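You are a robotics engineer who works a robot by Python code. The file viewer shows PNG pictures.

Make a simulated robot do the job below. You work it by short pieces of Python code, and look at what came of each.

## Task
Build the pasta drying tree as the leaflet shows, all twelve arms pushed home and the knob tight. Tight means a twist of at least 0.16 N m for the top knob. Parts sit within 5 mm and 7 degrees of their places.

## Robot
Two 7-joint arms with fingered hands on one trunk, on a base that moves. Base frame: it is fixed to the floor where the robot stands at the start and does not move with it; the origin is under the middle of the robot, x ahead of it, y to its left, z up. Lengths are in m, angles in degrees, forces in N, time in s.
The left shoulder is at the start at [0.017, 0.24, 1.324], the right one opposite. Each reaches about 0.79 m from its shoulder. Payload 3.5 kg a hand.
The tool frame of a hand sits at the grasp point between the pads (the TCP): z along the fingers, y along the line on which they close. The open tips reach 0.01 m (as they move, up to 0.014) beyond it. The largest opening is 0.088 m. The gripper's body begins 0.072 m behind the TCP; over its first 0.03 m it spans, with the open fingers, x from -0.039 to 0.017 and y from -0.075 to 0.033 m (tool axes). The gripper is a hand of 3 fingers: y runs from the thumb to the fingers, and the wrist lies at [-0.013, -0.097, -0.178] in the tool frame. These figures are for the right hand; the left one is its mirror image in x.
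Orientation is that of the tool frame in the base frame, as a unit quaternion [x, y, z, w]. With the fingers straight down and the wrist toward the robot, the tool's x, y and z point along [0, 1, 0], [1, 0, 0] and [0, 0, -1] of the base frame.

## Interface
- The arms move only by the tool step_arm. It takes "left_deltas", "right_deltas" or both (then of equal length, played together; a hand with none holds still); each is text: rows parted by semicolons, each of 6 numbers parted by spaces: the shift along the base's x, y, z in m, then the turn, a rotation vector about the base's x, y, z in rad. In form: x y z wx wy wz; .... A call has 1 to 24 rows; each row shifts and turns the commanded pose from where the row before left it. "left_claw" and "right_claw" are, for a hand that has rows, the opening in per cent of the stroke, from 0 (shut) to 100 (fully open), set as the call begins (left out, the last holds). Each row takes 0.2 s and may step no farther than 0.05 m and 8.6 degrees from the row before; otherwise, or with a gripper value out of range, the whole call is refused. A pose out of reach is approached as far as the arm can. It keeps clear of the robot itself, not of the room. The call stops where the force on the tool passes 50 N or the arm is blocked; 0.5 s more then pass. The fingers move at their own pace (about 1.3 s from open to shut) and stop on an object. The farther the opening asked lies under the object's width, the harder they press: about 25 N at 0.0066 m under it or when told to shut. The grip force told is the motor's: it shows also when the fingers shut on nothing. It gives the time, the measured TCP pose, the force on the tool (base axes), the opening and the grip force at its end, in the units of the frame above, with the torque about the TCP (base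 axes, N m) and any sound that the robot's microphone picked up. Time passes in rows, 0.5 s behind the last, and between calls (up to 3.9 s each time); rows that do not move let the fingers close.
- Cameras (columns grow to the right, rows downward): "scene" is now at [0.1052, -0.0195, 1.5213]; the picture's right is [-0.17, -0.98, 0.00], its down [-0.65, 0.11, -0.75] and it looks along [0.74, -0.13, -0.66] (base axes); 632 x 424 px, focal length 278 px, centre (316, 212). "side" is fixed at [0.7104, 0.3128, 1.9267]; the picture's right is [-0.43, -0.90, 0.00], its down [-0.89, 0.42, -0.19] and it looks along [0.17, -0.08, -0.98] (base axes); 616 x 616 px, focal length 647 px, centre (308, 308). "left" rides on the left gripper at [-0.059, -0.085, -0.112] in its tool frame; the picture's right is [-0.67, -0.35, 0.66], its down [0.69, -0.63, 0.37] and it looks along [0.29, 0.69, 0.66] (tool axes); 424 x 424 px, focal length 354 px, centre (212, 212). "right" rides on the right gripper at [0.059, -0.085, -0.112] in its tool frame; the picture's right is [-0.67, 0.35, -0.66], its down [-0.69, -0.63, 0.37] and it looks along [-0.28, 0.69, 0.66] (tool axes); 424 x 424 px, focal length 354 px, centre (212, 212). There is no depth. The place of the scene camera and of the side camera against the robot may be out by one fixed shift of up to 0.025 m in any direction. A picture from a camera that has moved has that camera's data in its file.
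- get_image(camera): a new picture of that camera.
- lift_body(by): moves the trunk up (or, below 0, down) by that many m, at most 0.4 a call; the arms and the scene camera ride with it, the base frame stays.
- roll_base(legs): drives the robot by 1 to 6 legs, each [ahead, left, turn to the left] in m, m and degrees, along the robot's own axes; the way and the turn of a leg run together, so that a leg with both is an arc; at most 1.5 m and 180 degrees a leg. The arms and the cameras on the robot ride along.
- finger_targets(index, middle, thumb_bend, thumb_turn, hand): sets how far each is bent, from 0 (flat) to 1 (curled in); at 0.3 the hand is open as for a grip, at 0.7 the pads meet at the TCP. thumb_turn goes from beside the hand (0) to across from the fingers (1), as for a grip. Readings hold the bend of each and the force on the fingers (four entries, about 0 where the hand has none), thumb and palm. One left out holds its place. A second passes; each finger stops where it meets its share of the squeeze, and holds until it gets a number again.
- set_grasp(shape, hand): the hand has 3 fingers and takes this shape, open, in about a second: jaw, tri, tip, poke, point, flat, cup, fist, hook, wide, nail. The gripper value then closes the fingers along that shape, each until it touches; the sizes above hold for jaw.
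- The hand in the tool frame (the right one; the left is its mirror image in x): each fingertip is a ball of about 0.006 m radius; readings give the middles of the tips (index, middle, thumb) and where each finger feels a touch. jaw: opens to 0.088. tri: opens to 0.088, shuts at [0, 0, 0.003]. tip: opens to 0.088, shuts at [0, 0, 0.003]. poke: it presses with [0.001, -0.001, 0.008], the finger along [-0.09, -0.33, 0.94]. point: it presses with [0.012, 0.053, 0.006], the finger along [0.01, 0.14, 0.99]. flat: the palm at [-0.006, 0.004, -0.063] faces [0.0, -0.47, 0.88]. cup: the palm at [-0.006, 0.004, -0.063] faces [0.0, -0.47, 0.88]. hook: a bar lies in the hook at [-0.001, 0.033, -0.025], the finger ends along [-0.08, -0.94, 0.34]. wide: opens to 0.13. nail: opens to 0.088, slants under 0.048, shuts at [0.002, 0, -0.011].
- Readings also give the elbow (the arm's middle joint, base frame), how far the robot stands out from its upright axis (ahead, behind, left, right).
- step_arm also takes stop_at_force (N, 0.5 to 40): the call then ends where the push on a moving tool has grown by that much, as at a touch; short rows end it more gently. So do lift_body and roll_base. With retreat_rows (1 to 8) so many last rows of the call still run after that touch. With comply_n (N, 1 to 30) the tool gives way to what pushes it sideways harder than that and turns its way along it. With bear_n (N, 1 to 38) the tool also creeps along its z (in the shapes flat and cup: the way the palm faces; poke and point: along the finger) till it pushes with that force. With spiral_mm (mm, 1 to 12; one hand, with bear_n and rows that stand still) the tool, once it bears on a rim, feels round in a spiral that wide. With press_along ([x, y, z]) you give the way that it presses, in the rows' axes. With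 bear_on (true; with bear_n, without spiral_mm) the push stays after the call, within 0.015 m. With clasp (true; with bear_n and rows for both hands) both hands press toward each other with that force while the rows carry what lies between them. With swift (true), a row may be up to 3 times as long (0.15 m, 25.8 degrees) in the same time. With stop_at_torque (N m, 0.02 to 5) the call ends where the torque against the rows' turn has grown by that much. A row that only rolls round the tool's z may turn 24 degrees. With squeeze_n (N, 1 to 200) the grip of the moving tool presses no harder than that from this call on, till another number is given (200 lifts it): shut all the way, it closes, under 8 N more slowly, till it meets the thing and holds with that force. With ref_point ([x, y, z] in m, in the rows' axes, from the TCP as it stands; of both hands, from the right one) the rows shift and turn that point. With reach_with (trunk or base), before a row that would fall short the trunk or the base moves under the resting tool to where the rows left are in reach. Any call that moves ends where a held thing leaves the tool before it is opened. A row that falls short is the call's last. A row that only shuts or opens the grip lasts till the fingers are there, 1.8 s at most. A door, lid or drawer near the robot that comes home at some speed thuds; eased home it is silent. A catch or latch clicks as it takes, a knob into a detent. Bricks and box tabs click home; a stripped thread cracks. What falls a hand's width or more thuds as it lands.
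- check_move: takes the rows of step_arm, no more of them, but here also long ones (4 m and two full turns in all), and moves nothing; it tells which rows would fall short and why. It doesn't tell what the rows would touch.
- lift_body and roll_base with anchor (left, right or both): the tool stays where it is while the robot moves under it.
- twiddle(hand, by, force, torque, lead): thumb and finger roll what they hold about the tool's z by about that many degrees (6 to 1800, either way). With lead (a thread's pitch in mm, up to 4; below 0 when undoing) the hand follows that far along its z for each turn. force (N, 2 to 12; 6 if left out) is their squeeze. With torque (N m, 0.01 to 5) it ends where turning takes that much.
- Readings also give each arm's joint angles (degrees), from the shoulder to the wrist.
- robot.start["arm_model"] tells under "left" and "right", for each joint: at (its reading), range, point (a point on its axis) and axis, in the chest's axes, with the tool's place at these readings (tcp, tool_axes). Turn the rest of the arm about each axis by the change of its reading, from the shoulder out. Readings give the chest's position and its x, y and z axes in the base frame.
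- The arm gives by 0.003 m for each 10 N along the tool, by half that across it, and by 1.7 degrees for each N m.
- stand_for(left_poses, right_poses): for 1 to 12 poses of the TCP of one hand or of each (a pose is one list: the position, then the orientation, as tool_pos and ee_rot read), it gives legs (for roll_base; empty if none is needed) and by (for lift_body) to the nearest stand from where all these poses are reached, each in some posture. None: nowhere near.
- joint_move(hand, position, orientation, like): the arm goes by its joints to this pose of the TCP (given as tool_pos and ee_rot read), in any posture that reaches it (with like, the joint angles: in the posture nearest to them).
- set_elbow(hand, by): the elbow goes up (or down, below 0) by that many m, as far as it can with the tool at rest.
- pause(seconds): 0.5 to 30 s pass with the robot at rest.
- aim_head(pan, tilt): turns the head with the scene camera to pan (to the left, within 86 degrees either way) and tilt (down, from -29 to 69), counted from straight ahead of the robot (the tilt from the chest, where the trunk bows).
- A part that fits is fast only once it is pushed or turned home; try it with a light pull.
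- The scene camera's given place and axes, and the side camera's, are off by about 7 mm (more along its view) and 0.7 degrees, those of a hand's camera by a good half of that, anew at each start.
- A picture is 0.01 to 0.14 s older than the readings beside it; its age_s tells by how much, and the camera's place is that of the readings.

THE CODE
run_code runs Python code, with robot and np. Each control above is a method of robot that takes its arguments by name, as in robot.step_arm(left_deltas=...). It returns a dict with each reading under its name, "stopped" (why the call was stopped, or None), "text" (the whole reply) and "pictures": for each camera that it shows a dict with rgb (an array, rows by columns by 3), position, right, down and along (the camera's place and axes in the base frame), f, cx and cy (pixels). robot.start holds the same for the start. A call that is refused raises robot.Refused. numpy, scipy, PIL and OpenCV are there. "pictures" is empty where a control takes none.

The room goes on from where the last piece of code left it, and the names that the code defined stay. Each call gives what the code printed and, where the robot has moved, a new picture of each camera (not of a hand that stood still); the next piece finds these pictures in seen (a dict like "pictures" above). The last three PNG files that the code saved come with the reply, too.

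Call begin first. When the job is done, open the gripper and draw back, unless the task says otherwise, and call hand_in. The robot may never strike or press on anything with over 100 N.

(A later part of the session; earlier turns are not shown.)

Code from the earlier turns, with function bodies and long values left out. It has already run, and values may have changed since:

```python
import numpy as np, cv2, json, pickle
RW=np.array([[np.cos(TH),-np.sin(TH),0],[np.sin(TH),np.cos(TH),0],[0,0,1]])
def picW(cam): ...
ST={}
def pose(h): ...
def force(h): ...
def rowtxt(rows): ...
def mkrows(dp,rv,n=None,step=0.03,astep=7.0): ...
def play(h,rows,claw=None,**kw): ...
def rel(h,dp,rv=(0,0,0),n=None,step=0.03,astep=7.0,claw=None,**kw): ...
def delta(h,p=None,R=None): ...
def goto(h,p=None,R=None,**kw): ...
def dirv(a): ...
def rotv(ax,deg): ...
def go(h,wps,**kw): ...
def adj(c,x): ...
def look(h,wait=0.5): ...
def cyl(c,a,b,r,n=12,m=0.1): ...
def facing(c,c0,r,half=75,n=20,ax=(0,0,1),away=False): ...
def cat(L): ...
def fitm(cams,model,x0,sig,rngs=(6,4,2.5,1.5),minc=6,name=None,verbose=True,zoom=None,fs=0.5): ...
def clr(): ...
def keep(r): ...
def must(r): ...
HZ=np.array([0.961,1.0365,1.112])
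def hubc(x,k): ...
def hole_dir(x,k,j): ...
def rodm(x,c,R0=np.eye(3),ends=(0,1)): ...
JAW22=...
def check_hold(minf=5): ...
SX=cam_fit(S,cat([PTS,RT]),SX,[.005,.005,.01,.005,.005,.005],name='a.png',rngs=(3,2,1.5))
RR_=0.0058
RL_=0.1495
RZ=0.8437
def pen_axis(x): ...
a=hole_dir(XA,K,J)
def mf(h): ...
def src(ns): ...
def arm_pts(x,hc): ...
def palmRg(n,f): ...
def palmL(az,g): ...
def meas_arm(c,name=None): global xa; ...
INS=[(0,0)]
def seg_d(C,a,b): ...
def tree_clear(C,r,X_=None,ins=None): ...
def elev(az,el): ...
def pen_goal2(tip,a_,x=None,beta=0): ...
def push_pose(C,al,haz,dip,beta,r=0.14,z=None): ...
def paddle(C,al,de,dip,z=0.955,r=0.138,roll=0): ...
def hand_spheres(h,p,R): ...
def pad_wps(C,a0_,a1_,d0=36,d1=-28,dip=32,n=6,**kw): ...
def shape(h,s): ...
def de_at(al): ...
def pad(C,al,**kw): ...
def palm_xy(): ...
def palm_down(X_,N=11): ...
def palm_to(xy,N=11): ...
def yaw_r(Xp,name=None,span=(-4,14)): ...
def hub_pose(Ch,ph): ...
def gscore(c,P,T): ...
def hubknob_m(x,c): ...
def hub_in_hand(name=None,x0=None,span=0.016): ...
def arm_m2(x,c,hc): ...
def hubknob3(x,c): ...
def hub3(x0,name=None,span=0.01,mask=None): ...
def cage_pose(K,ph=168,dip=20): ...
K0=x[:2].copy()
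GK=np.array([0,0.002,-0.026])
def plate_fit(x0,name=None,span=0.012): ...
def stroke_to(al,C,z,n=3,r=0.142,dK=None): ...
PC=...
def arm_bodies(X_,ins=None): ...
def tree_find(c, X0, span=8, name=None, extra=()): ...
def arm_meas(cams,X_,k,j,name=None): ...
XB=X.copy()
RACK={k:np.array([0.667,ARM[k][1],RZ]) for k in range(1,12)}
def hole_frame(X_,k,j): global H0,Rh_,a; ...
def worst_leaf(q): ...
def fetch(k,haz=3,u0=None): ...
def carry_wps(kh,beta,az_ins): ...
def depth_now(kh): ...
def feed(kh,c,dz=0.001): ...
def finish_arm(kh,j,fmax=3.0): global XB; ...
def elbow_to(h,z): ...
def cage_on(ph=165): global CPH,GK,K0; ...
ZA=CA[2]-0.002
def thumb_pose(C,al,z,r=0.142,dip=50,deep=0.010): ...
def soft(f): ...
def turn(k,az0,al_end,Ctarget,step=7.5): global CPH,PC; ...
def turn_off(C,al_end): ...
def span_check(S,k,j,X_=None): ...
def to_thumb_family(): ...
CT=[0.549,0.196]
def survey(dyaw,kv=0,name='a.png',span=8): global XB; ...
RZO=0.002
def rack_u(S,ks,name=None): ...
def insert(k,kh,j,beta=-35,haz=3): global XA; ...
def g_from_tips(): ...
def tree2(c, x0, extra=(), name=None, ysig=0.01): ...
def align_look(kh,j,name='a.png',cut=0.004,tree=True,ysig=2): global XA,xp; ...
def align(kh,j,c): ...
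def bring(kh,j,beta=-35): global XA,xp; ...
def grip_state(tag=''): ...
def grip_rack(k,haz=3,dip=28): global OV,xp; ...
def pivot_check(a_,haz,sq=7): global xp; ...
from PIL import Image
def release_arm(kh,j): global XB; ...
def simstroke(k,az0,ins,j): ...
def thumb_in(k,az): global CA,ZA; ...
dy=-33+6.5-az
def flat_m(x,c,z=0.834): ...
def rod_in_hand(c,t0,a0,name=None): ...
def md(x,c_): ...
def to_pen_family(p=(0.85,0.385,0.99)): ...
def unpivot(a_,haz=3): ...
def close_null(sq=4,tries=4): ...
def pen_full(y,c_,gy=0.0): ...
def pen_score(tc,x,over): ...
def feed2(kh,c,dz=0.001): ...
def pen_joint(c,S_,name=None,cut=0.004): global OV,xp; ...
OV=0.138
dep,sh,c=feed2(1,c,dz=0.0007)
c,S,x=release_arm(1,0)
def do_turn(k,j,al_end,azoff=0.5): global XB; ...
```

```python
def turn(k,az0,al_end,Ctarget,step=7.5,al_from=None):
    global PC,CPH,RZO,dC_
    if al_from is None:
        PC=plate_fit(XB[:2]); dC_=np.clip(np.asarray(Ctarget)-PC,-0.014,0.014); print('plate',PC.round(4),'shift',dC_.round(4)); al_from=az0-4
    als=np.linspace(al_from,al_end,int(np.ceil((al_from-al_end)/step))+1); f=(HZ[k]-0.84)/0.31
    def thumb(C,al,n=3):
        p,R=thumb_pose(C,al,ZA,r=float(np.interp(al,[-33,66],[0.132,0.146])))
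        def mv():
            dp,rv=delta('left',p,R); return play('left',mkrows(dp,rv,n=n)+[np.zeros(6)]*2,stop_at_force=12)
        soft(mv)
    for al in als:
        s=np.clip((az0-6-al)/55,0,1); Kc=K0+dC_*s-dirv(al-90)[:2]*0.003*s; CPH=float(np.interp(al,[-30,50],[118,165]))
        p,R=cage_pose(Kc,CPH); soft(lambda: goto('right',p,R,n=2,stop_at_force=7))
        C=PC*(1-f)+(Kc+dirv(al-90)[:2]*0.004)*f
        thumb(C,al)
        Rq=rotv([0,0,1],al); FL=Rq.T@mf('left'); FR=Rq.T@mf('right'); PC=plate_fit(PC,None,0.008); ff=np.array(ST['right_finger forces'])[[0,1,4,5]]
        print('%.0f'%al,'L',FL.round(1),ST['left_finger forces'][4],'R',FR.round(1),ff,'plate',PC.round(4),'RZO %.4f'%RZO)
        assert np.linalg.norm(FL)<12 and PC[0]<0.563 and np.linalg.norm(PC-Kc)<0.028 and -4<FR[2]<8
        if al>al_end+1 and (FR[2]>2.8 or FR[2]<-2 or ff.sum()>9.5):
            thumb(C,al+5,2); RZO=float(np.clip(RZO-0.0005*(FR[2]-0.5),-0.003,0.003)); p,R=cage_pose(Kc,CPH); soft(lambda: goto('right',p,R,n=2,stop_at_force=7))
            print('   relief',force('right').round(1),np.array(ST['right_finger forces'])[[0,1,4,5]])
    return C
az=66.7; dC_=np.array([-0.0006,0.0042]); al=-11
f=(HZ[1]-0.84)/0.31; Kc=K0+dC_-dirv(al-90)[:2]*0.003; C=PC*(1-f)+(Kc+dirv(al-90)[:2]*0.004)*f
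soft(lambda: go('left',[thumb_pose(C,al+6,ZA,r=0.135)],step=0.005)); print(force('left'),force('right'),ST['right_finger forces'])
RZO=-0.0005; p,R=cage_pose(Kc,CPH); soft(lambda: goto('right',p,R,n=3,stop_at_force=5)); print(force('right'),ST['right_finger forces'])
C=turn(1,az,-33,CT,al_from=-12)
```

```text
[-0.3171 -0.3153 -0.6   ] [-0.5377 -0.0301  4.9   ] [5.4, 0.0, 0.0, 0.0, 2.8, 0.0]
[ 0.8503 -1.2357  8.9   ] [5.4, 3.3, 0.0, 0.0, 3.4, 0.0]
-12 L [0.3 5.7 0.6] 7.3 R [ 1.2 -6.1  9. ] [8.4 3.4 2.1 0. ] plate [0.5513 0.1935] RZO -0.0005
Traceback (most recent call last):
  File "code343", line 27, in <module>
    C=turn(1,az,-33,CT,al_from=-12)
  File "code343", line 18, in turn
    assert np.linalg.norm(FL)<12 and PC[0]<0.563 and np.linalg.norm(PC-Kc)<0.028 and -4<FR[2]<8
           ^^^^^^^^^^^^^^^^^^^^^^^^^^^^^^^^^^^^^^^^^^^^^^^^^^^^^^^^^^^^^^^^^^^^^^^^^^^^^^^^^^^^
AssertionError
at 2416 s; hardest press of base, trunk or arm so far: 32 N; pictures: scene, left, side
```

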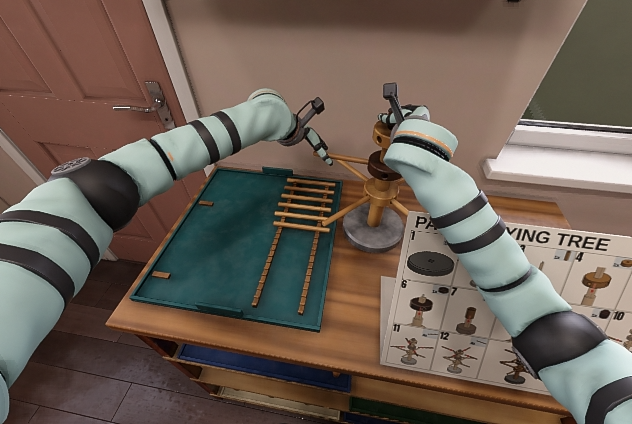

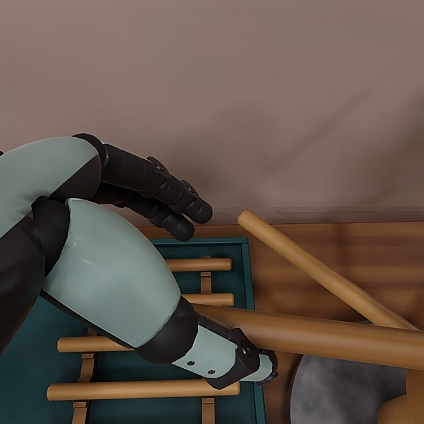

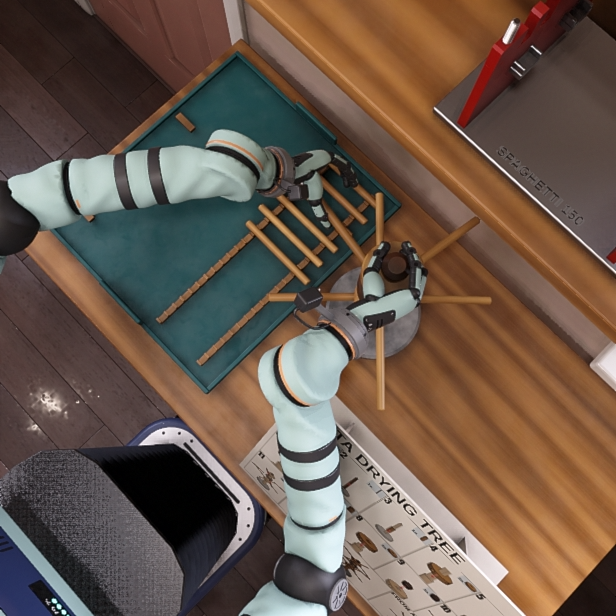

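```python
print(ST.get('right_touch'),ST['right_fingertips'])
soft(lambda: go('left',[thumb_pose(C,-12+7,ZA,r=0.135)],step=0.005))
soft(lambda: rel('right',[0,0,0.001],n=4,claw=40)); print(force('left'),force('right'),ST['right_finger forces'],ST.get('right_touch'))
RZO=0.002; p,R=cage_pose(Kc,CPH); soft(lambda: goto('right',p,R,n=3,stop_at_force=5)); print(force('right'),ST['right_finger forces'],pose('right')[0]-p)
S=adj(picW('side'),SX); S.pop('mask',None)
src(['hubknob3']); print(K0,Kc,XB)
Image.fromarray(S['rgb'][220:330,345:455]).resize((880,880),Image.BICUBIC).save('a.png')
```

```text
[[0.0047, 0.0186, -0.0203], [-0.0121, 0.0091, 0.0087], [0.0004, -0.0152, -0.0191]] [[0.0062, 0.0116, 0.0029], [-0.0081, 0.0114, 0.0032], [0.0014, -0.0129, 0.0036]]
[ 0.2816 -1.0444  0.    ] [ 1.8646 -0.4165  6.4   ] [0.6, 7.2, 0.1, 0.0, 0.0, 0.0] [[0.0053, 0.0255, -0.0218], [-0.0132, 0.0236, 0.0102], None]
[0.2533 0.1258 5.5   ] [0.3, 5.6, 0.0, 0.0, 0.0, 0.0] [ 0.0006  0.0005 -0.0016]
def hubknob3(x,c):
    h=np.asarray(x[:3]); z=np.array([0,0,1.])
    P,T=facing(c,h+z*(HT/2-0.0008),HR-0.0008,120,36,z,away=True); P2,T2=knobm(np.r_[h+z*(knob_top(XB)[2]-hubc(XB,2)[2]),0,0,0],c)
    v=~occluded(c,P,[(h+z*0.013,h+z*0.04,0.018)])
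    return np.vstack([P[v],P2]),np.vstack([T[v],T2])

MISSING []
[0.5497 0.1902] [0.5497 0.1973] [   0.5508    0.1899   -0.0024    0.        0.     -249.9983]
at 2422 s; hardest press of base, trunk or arm so far: 32 N; pictures: scene, right, left, side, a.png
```

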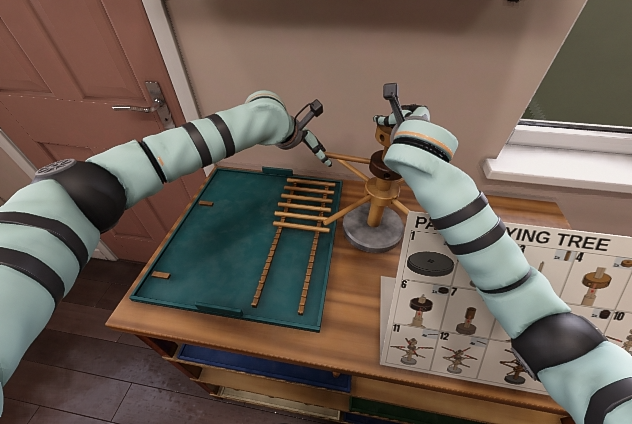

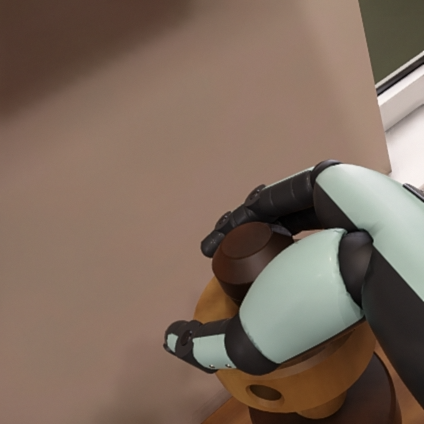

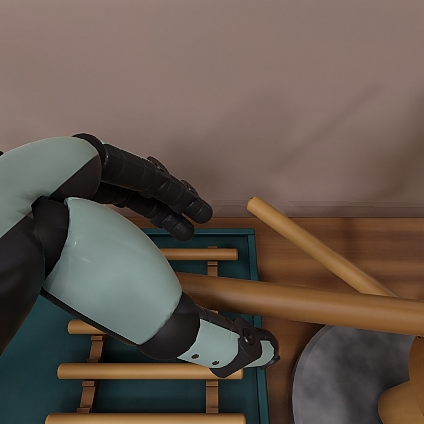

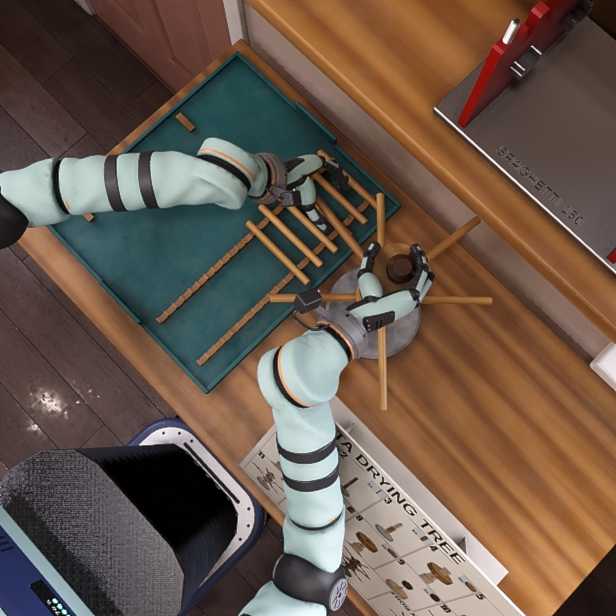

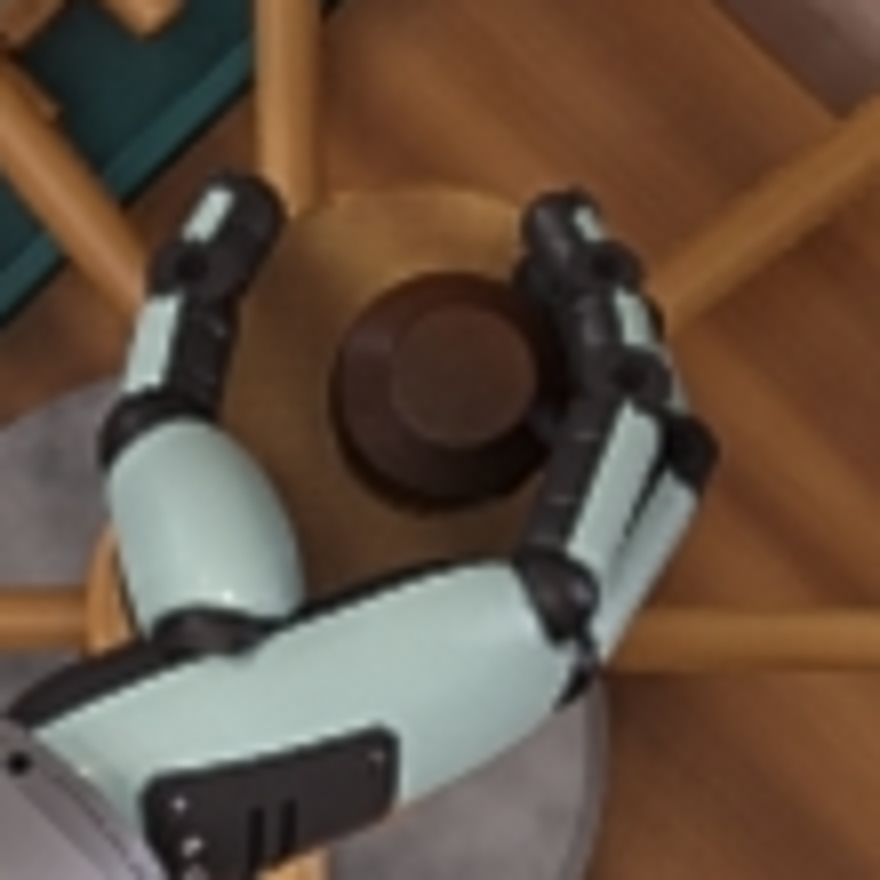

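```python
soft(lambda: rel('right',[0,0,0.005],n=4)); print(force('right'),ST['right_finger forces'],pose('right')[0]-p)
pr,Rr=pose('right'); print((Rr.T@R).round(3), ST['right_joint angles'])
Kn=pr+Rr@GK; print(Kn)
x=hub3(np.r_[PC,HZ[2]],'c.png',mask=None); print(x, x-hubc(XB,2))
print([ (pr+Rr@np.array(t_)).round(4) for t_ in ST['right_fingertips']])
```

```text
[ 0.5395  0.6625 -0.2   ] [0.0, 0.0, 0.0, 0.1, 0.0, 0.1] [-0.001  -0.0009  0.0013]
[[ 1.     0.001  0.005]
 [-0.001  1.    -0.002]
 [-0.005  0.002  1.   ]] [53.8, 9.2, -26.3, 92.2, 9.8, -85.7, 145.3]
[0.5488 0.1964 1.1525]
[0.5524 0.1946 1.114 ] [0.0016 0.0047 0.0044]
[array([0.5503, 0.1604, 1.1471]), array([0.5459, 0.1647, 1.133 ]), array([0.5869, 0.1918, 1.1417])]
at 2423 s; hardest press of base, trunk or arm so far: 32 N; pictures: scene, right, side, c.png
```

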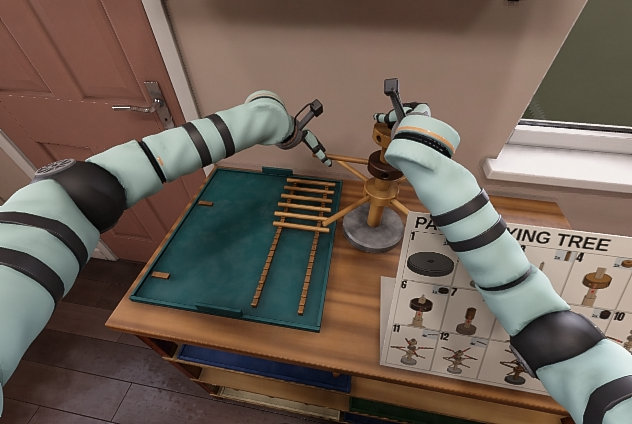

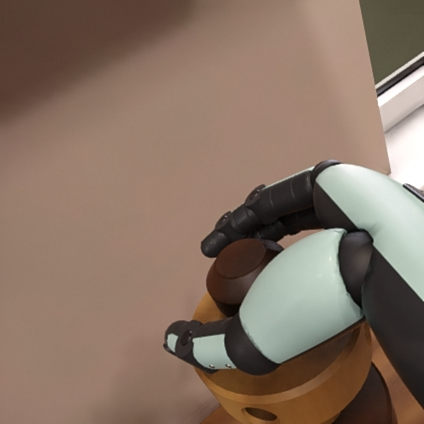

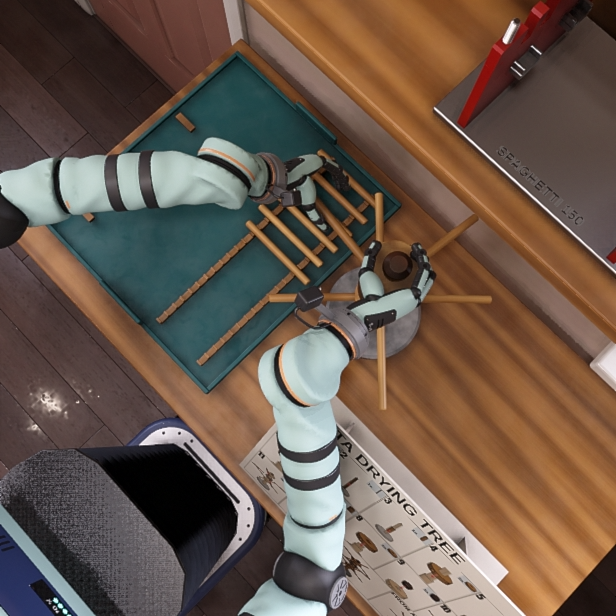

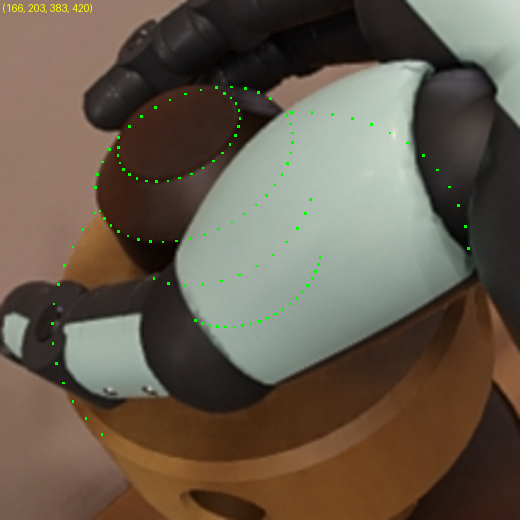

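```python
import inspect
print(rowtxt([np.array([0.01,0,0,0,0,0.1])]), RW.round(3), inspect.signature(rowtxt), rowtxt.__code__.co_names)
def play2(rl,rr,**kw):
    return keep(robot.step_arm(left_deltas=rowtxt(rl),right_deltas=rowtxt(rr),**kw))
```

```text
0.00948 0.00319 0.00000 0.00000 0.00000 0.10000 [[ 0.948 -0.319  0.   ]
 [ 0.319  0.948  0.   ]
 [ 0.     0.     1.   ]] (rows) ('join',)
at 2423 s; hardest press of base, trunk or arm so far: 32 N; pictures: none, as the robot has not moved
```

```python
RZO=0.003
def ring_reset(Kc,ph):
    soft(lambda: rel('right',[0,0,0.002],n=2,claw=32))
    p,R=cage_pose(Kc,ph); soft(lambda: go('right',[(p+[0,0,0.002],R)],astep=5,stop_at_force=4))
    soft(lambda: rel('right',[0,0,0],n=3,claw=18)); soft(lambda: goto('right',p,R,n=2,stop_at_force=4))
    ff=np.array(ST['right_finger forces'])[[0,1,4,5]]; print('  ring',ph,ff,force('right').round(1),ST['right_opening']); assert ff.sum()<5
def stroke(k,az0,al0,al1,ph0,step=7.5,rate=1.25):
    global PC,CPH
    f=(HZ[k]-0.84)/0.31
    als=np.linspace(al0,al1,int(np.ceil((al0-al1)/step))+1)
    for al in als:
        s=np.clip((az0-6-al)/55,0,1); Kc=K0+dC_*s-dirv(al-90)[:2]*0.003*s; CPH=ph0-rate*(al0-al)
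        C=PC*(1-f)+(Kc+dirv(al-90)[:2]*0.004)*f
        pr,Rr=cage_pose(Kc,CPH); pl,Rl=thumb_pose(C,al,ZA,r=float(np.interp(al,[-33,66],[0.132,0.146])))
        def mv():
            return play2(mkrows(*delta('left',pl,Rl),n=4)+[np.zeros(6)]*2,mkrows(*delta('right',pr,Rr),n=4)+[np.zeros(6)]*2,stop_at_force=12)
        soft(mv)
        Rq=rotv([0,0,1],al); FL=Rq.T@mf('left'); FR=Rq.T@mf('right'); PC=plate_fit(PC,None,0.008); ff=np.array(ST['right_finger forces'])[[0,1,4,5]]
        print('%.0f'%al,'ph %.0f'%CPH,'L',FL.round(1),ST['left_finger forces'][4],'R',FR.round(1),ff,'plate',PC.round(4))
        assert np.linalg.norm(FL)<12 and PC[0]<0.563 and np.linalg.norm(PC-Kc)<0.028 and -4<FR[2]<8
    return C,Kc
ring_reset(np.array([0.5515,0.195]),150)
C,Kc=stroke(1,az,-10,-33,150)
```

```text
ring 150 [0.  0.  0.1 0. ] [ 0.2  0.2 -0.8] 0.0172
-10 ph 150 L [-0.5  1.4 -0.2] 1.2 R [-0.1 -0.9  0.6] [1.3 0.1 0.  0. ] plate [0.5515 0.1937]
-16 ph 143 L [0.2 5.5 0.3] 5.5 R [ 1.5 -4.   2.1] [4.7 0.8 0.  0. ] plate [0.5509 0.1913]
-22 ph 136 L [-0.6  8.2  0.1] 8.0 R [ 0.2 -7.4  7.5] [9.8 1.2 0.  0. ] plate [0.5478 0.1912]
-27 ph 128 L [-0.5  7.5 -0.5] 6.8 R [-0.8 -5.   5.6] [7.5 0.1 0.  0.1] plate [0.5482 0.1934]
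-33 ph 121 L [ 0.5  6.7 -0.4] 6.3 R [ 0.6 -5.9  7.2] [11.4  0.2  0.   0. ] plate [0.5459 0.1931]
at 2437 s; hardest press of base, trunk or arm so far: 32 N; pictures: scene, right, left, side
```

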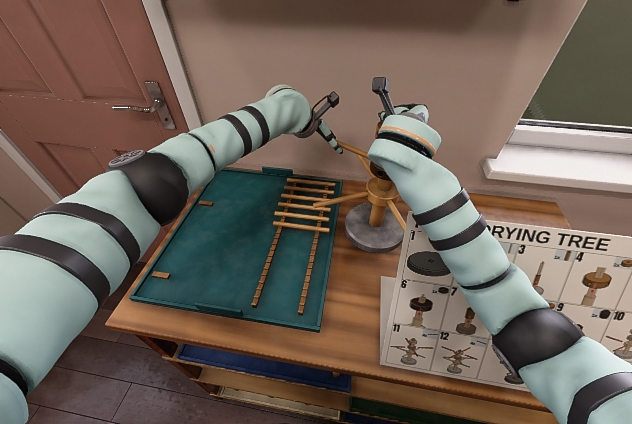

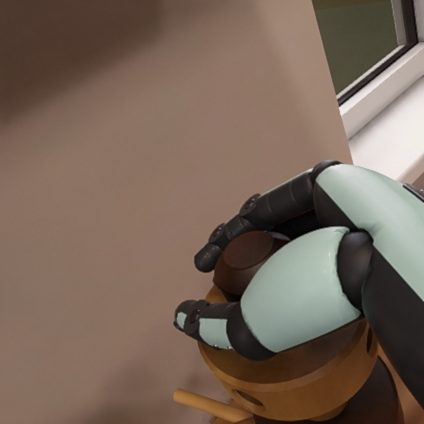

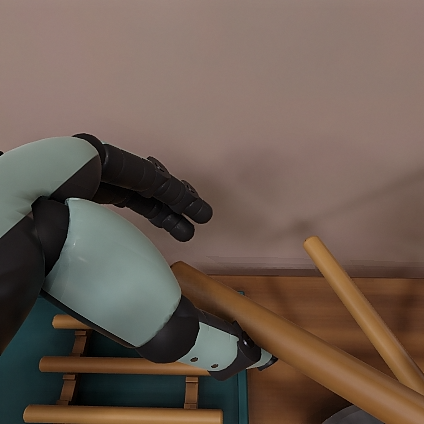

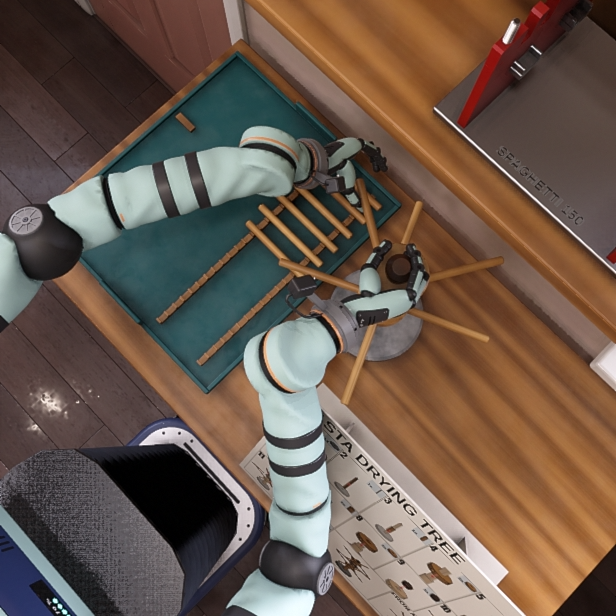

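```python
turn_off(C,-33); dy=-33+4.5-az
c,S=survey(dy,1); print(XB)
for k_,j_ in INS: arm_meas([S],XB,k_,j_)
```

```text
fit [   0.5469    0.1927   -0.0013   -0.0017    0.003  -338.473 ] sd [0.0005 0.0005 0.0002 0.0029 0.0027 0.4265] n 152 med|r| 0.29 inl 0.79
plate [0.546  0.1933] yaw guess -345.2
[   0.5469    0.1927   -0.0013   -0.0017    0.003  -338.473 ]
arm 0 0 az-hole 4.2 el -2.3 r 0.1669
arm 0 1 az-hole 3.7 el -2.3 r 0.1670
arm 0 2 az-hole 3.0 el -2.2 r 0.1735
arm 0 3 az-hole 3.9 el -2.4 r 0.1634
arm 1 3 az-hole -3.7 el -2.3 r 0.1648
arm 1 0 az-hole -3.6 el -2.2 r 0.1642
at 2459 s; hardest press of base, trunk or arm so far: 32 N; pictures: scene, right, left, side, a.png
```

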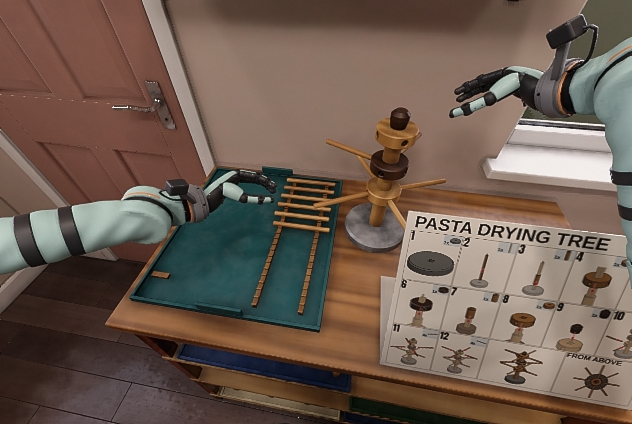

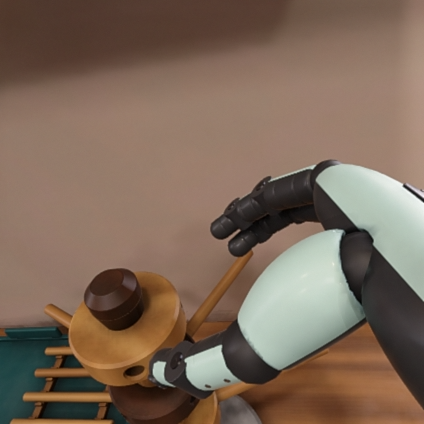

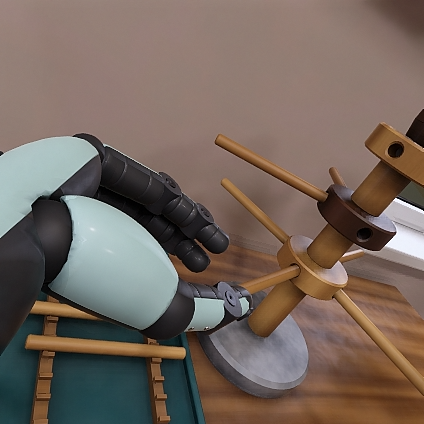

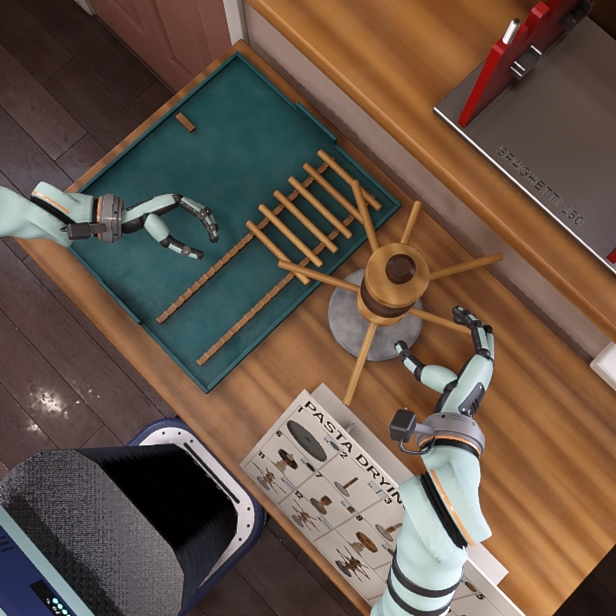

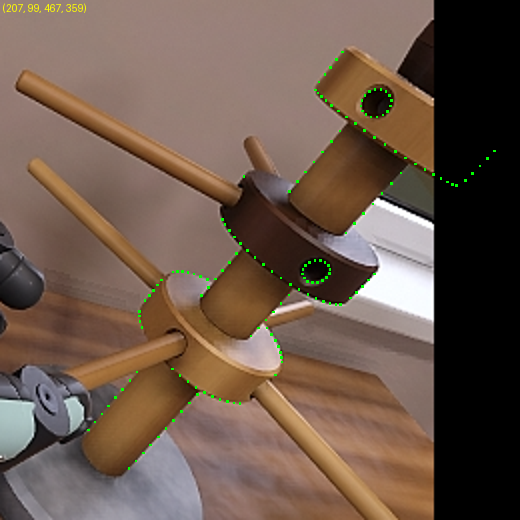

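```python
XB[5]=-340.5
o=rack_u(S,[6,7,8]); print(o)
PP2=np.array([0.0011,0.0012,0.003])
def tail_u(S,k):
    R0=rotv([0,0,1],0.55); a_=R0[:,0]; best=(-1,None)
    def md(x,c):
        t=np.array([x[0],x[1],RZ]); e=t+a_*RL_
        return cat([cyl(c,e-a_*0.012,e-a_*0.003,RR_-0.0004,4,0.02),cyl(c,e-a_*0.08,e-a_*0.04,RR_-0.0004,8,0.02),facing(c,e-a_*0.0005,0.0045,45,7,a_),facing(c,e-a_*0.0005,0.0045,45,7,a_,away=True)])
    for du in np.arange(-0.010,0.0101,0.001):
        x=[0.667+du,RACK[k][1]]; s=gscore(S,*md(x,S))
        if s>best[0]: best=(s,x)
    return fitm([S],md,best[1],[.003,.002],rngs=(2.5,2,1.5),verbose=False)
print({k:tail_u(S,k) for k in RACK})
```

```text
{6: array([0.6617, 0.2382]), 7: array([0.6679, 0.2012]), 8: array([0.6679, 0.1654])}
{6: array([0.6603, 0.2374]), 7: array([0.6665, 0.2014]), 8: array([0.6668, 0.1657]), 9: array([0.6671, 0.1302]), 10: array([0.6675, 0.0946]), 11: array([0.6677, 0.0593])}
at 2459 s; hardest press of base, trunk or arm so far: 32 N; pictures: none, as the robot has not moved
```

```python
RACK[6][0]=0.6615
def take(k,haz=3):
    a_=grip_rack(k,haz); print('OV %.4f'%OV,ST['left_joint angles'])
    ok=pivot_check(a_,haz); f=ST['left_finger forces']; ok=ok and f[0]/f[1]>0.6 and f[1]>0.7; print('ok',ok)
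    return a_,ok
to_pen_family((0.85,0.33,0.99))
a_,ok=take(6)
```

```text
[ 63.2  84.3 -92.   99.2  32.3  25.  107.1] -> [ 27.  75. -39.  98. 147. -25.   5.] 5.720208653688069e-06 0.011585559861570562
[24.7, 73.5, -36.3, 98.0, 143.8, -26.1, 8.0]
cam dv 0.0001
STOPPED: stopped in row 8 (left hand): the force on the tool changed by as much as was asked; the commanded pose now li
[0.0, 0.4, 0.0, 0.1, 0.0, 0.1] [None, [0.0054, 0.0139, 0.0106], None]
Traceback (most recent call last):
  File "code351", line 7, in <module>
    a_,ok=take(6)
          ~~~~^^^
  File "code351", line 3, in take
    a_=grip_rack(k,haz); print('OV %.4f'%OV,ST['left_joint angles'])
  File "code297", line 12, in grip_rack
    if r['stopped']: print(ST['left_finger forces'],ST.get('left_touch')); must(r)
                                                                           ~~~~^^^
  File "code130", line 2, in must
    assert r is not None and not r['stopped'], 'stopped or not run'
           ^^^^^^^^^^^^^^^^^^^^^^^^^^^^^^^^^^
AssertionError: stopped or not run
at 2478 s; hardest press of base, trunk or arm so far: 32 N; pictures: scene, left, side
```

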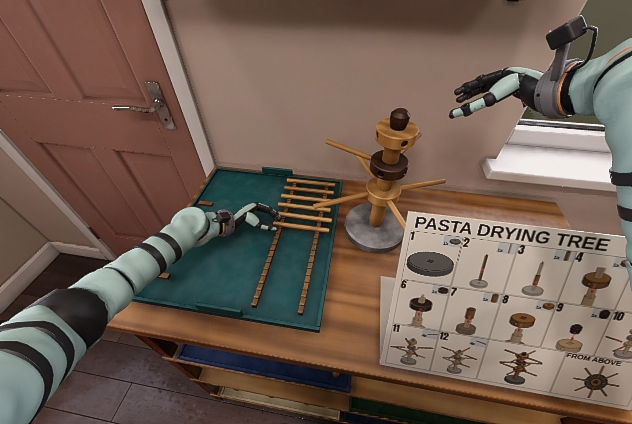

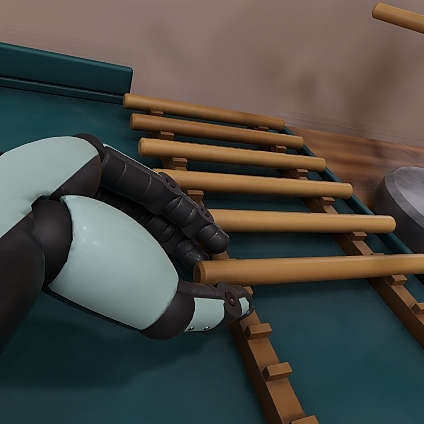

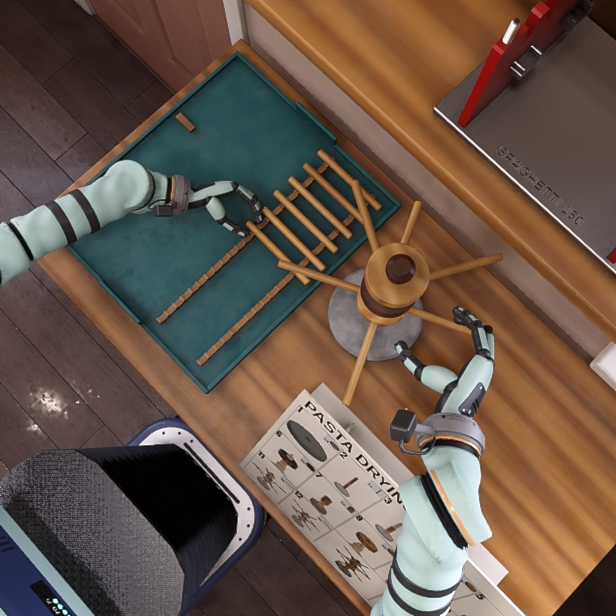

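```python
a_=rotv([0,0,1],0.55)[:,0]
must(rel('left',a_*0.003+[0,0,0.0005],n=2))
must(rel('left',[0,0,0],n=6,claw=0,squeeze_n=3)); grip_state()
must(rel('left',a_*0.008,n=5,stop_at_force=3)); grip_state()
must(rel('left',[0,0,0],n=3,claw=21,squeeze_n=200))
must(rel('left',a_*0.024+[0,0,0.004],n=5,stop_at_force=2.5)); must(rel('left',[0.005,0,0.015],n=2,stop_at_force=2.5))
S=adj(picW('side'),SX); S['far']=True; S.pop('mask',None)
print(rack_u(S,[6]),tail_u(S,6))
```

```text
open 0.0046 f [1.9 1.5 3.4] g [0.0009 0.0009] tips [[-4.8, 9.2], [10.0, 9.7], [-0.6, -9.8]]
 open 0.0046 f [1.9 1.6 3.2] g [0.0009 0.0009] tips [[-4.8, 9.2], [10.0, 9.7], [-0.6, -9.8]]
{6: array([0.6689, 0.2373])} [0.6673 0.2374]
at 2486 s; hardest press of base, trunk or arm so far: 32 N; pictures: scene, left, side
```

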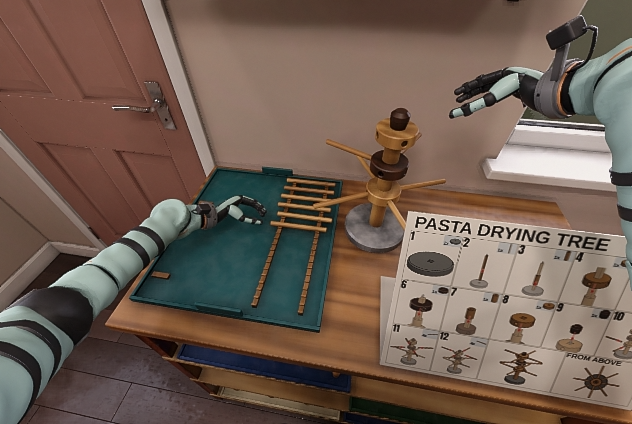

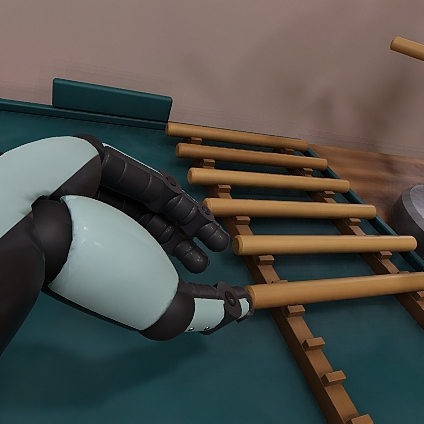

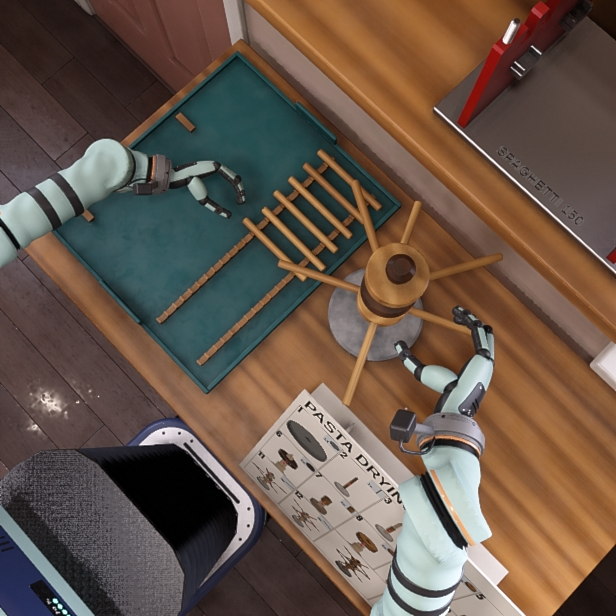

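```python
RACK[6][0]=0.6687
a_,ok=take(6)
```

```text
cam dv -0.0002
close F(tool) [-0.3 -0.6  0.2] z 0.8464 open 0.0022 f [4.8 1.2 5.7] g [-0.0004  0.0011] tips [[-5.0, 9.8], [9.5, 8.7], [0.5, -9.8]]
OV 0.1398 [34.5, 35.6, -26.7, 51.2, 134.3, -46.7, -5.3]
pivot open 0.0023 f [4.6 1.3 5.5] g [-0.0004  0.0024] tips [[-5.0, 9.8], [9.5, 8.5], [1.2, -7.5]]
7N open 0.0022 f [6.8 2.  7.8] g [-0.0003  0.0024] tips [[-5.0, 9.8], [9.9, 8.0], [1.2, -7.5]]
wait open 0.0022 f [6.8 2.1 7.8] g [-0.0003  0.0024] tips [[-5.0, 9.8], [9.9, 8.0], [1.2, -7.5]]
pen: g [-0.0034  0.0001] ang [-12.58  -3.17] dover -0.0000 open 0.0022 [6.8, 2.1, 0.0, 0.1, 7.8, 0.0]
ok True
at 2503 s; hardest press of base, trunk or arm so far: 32 N; pictures: scene, left, side
```

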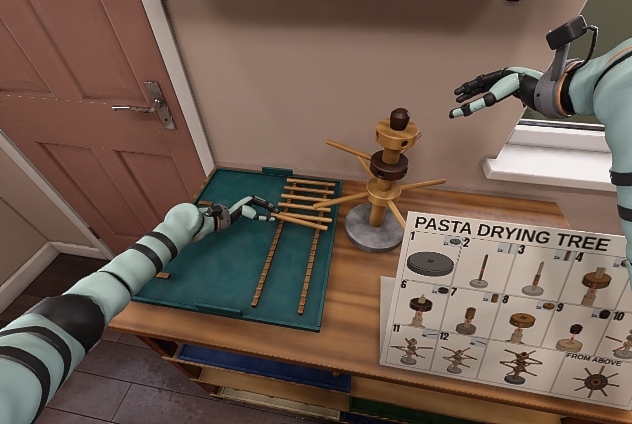

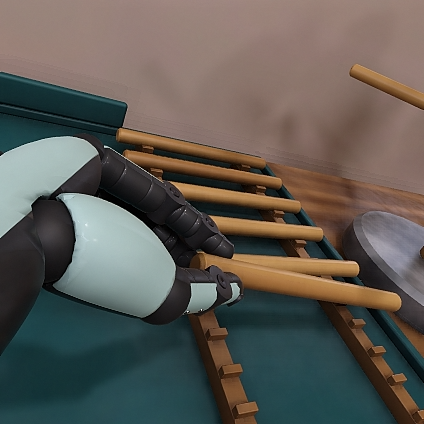

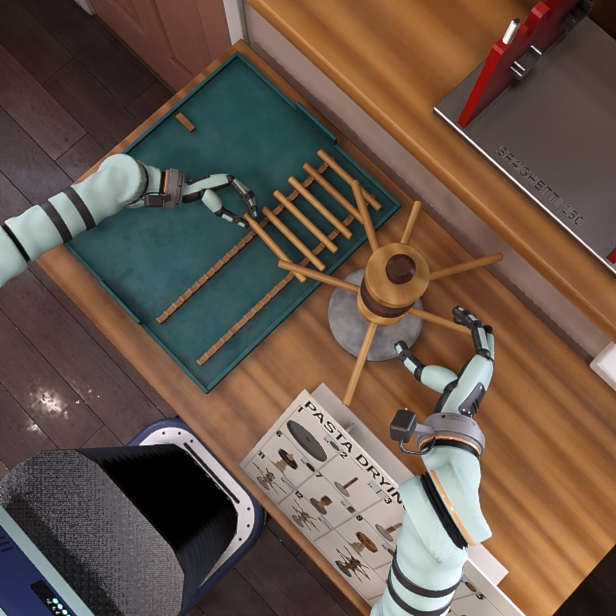

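```python
def carry(k,kh,j,beta):
    a_=rotv([0,0,1],0.55)[:,0]
    must(rel('left',a_*0.003+[0,0,0.016],n=4)); keep(robot.pause(seconds=0.6)); f,g=grip_state('lift'); check_hold(3); RACK.pop(k)
    assert f[1]>0.7 and f[0]>1.5
    c,t,a_=bring(kh,j,beta); grip_state('there'); return c
c=carry(6,1,1,-35)
```

```text
lift open 0.0025 f [6.9 1.8 8. ] g [-0.0008  0.0025] tips [[-6.1, 9.2], [9.5, 8.0], [1.2, -7.5]]
hole az 64.5
pen: g [-0.0041  0.0001] ang [-14.89  -3.42] dover -0.0000 open 0.0016 [7.0, 1.5, 0.0, 0.0, 7.8, 0.0]
STOPPED: stopped in row 2 (left hand): the held thing left the tool; the commanded pose is now the measured one
NOTE: heard: thud
Traceback (most recent call last):
  File "code354", line 6, in <module>
    c=carry(6,1,1,-35)
  File "code354", line 5, in carry
    c,t,a_=bring(kh,j,beta); grip_state('there'); return c
           ~~~~~^^^^^^^^^^^
  File "code292", line 10, in bring
    must(go('left',w1,step=0.015,astep=4,stop_at_force=4)); check_hold(3)
    ~~~~^^^^^^^^^^^^^^^^^^^^^^^^^^^^^^^^^^^^^^^^^^^^^^^^^^
  File "code130", line 2, in must
    assert r is not None and not r['stopped'], 'stopped or not run'
           ^^^^^^^^^^^^^^^^^^^^^^^^^^^^^^^^^^
AssertionError: stopped or not run
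at 2507 s; hardest press of base, trunk or arm so far: 32 N; pictures: scene, left, side
```

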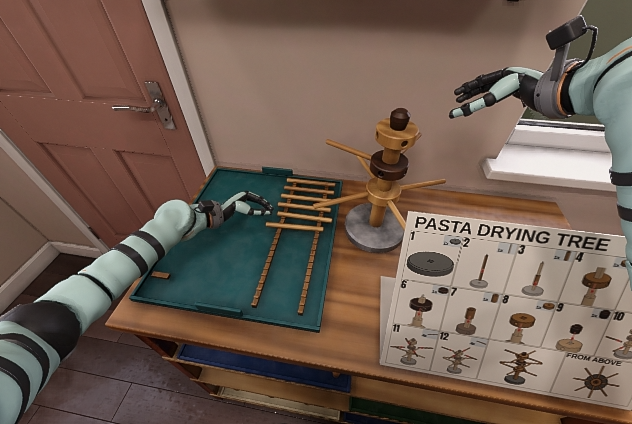

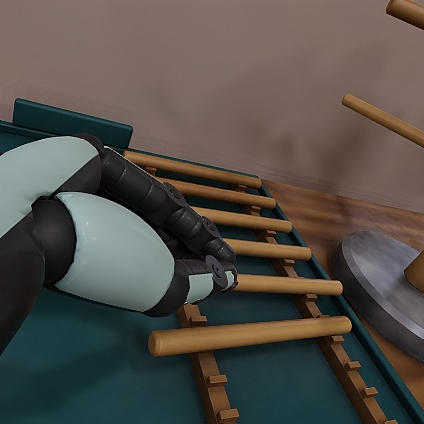

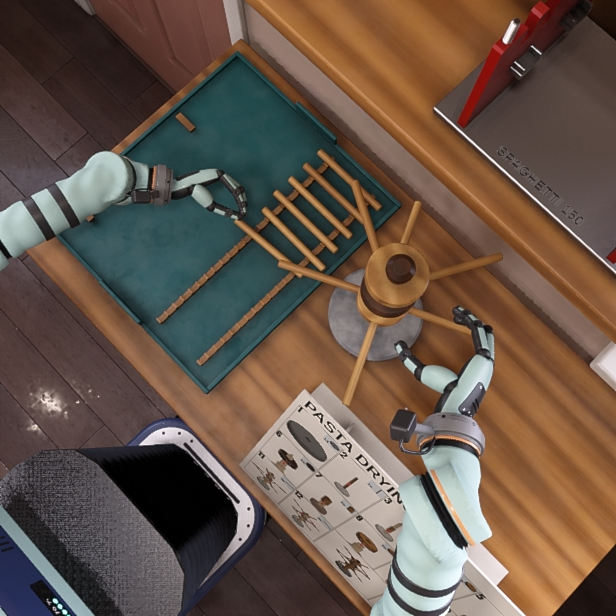

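```python
must(rel('left',[0.03,0.01,0.015],n=3,claw=21,squeeze_n=200,stop_at_force=3))
c=look('left'); c['mask']=JAW22; S=adj(picW('side'),SX); S.pop('mask',None)
def md(x,c_):
    a0=elev(x[3],x[4]); y=np.cross([0,0,1.],a0); y/=np.linalg.norm(y); return rodm(np.r_[np.array(x[:3])-a0*RL_/2,0,0,0],c_,np.c_[a0,y,np.cross(a0,y)])
best=(-1,None)
for az_ in np.arange(-2,10,1.):
  for el in (0,1.5,3):
    for v in np.arange(0.236,0.254,0.002):
      for u in np.arange(0.748,0.766,0.003):
        x=np.r_[u,v,0.8437+0.05*np.radians(el),az_,el]; s=gscore(c,*md(x,c))+gscore(S,*md(x,S))
        if s>best[0]: best=(s,x)
x=fitm([c,S],md,best[1],[.002,.002,.002,2,2],rngs=(4,3,2,1.5),name='a.png'); a_=elev(x[3],x[4]); t=x[:3]-a_*RL_/2; print(t,t+a_*RL_)
Image.fromarray(c['rgb'][230:424,150:424]).resize((1096,776),Image.BICUBIC).save('b.png')
```

```text
fit [0.7514 0.2432 0.8492 6.3754 4.4761] sd [0.0004 0.0002 0.0004 0.1515 0.2316] n 134 med|r| 0.32 inl 0.84
[0.6774 0.2349 0.8433] [0.8255 0.2515 0.855 ]
at 2509 s; hardest press of base, trunk or arm so far: 32 N; pictures: scene, left, side, a.png, b.png
```

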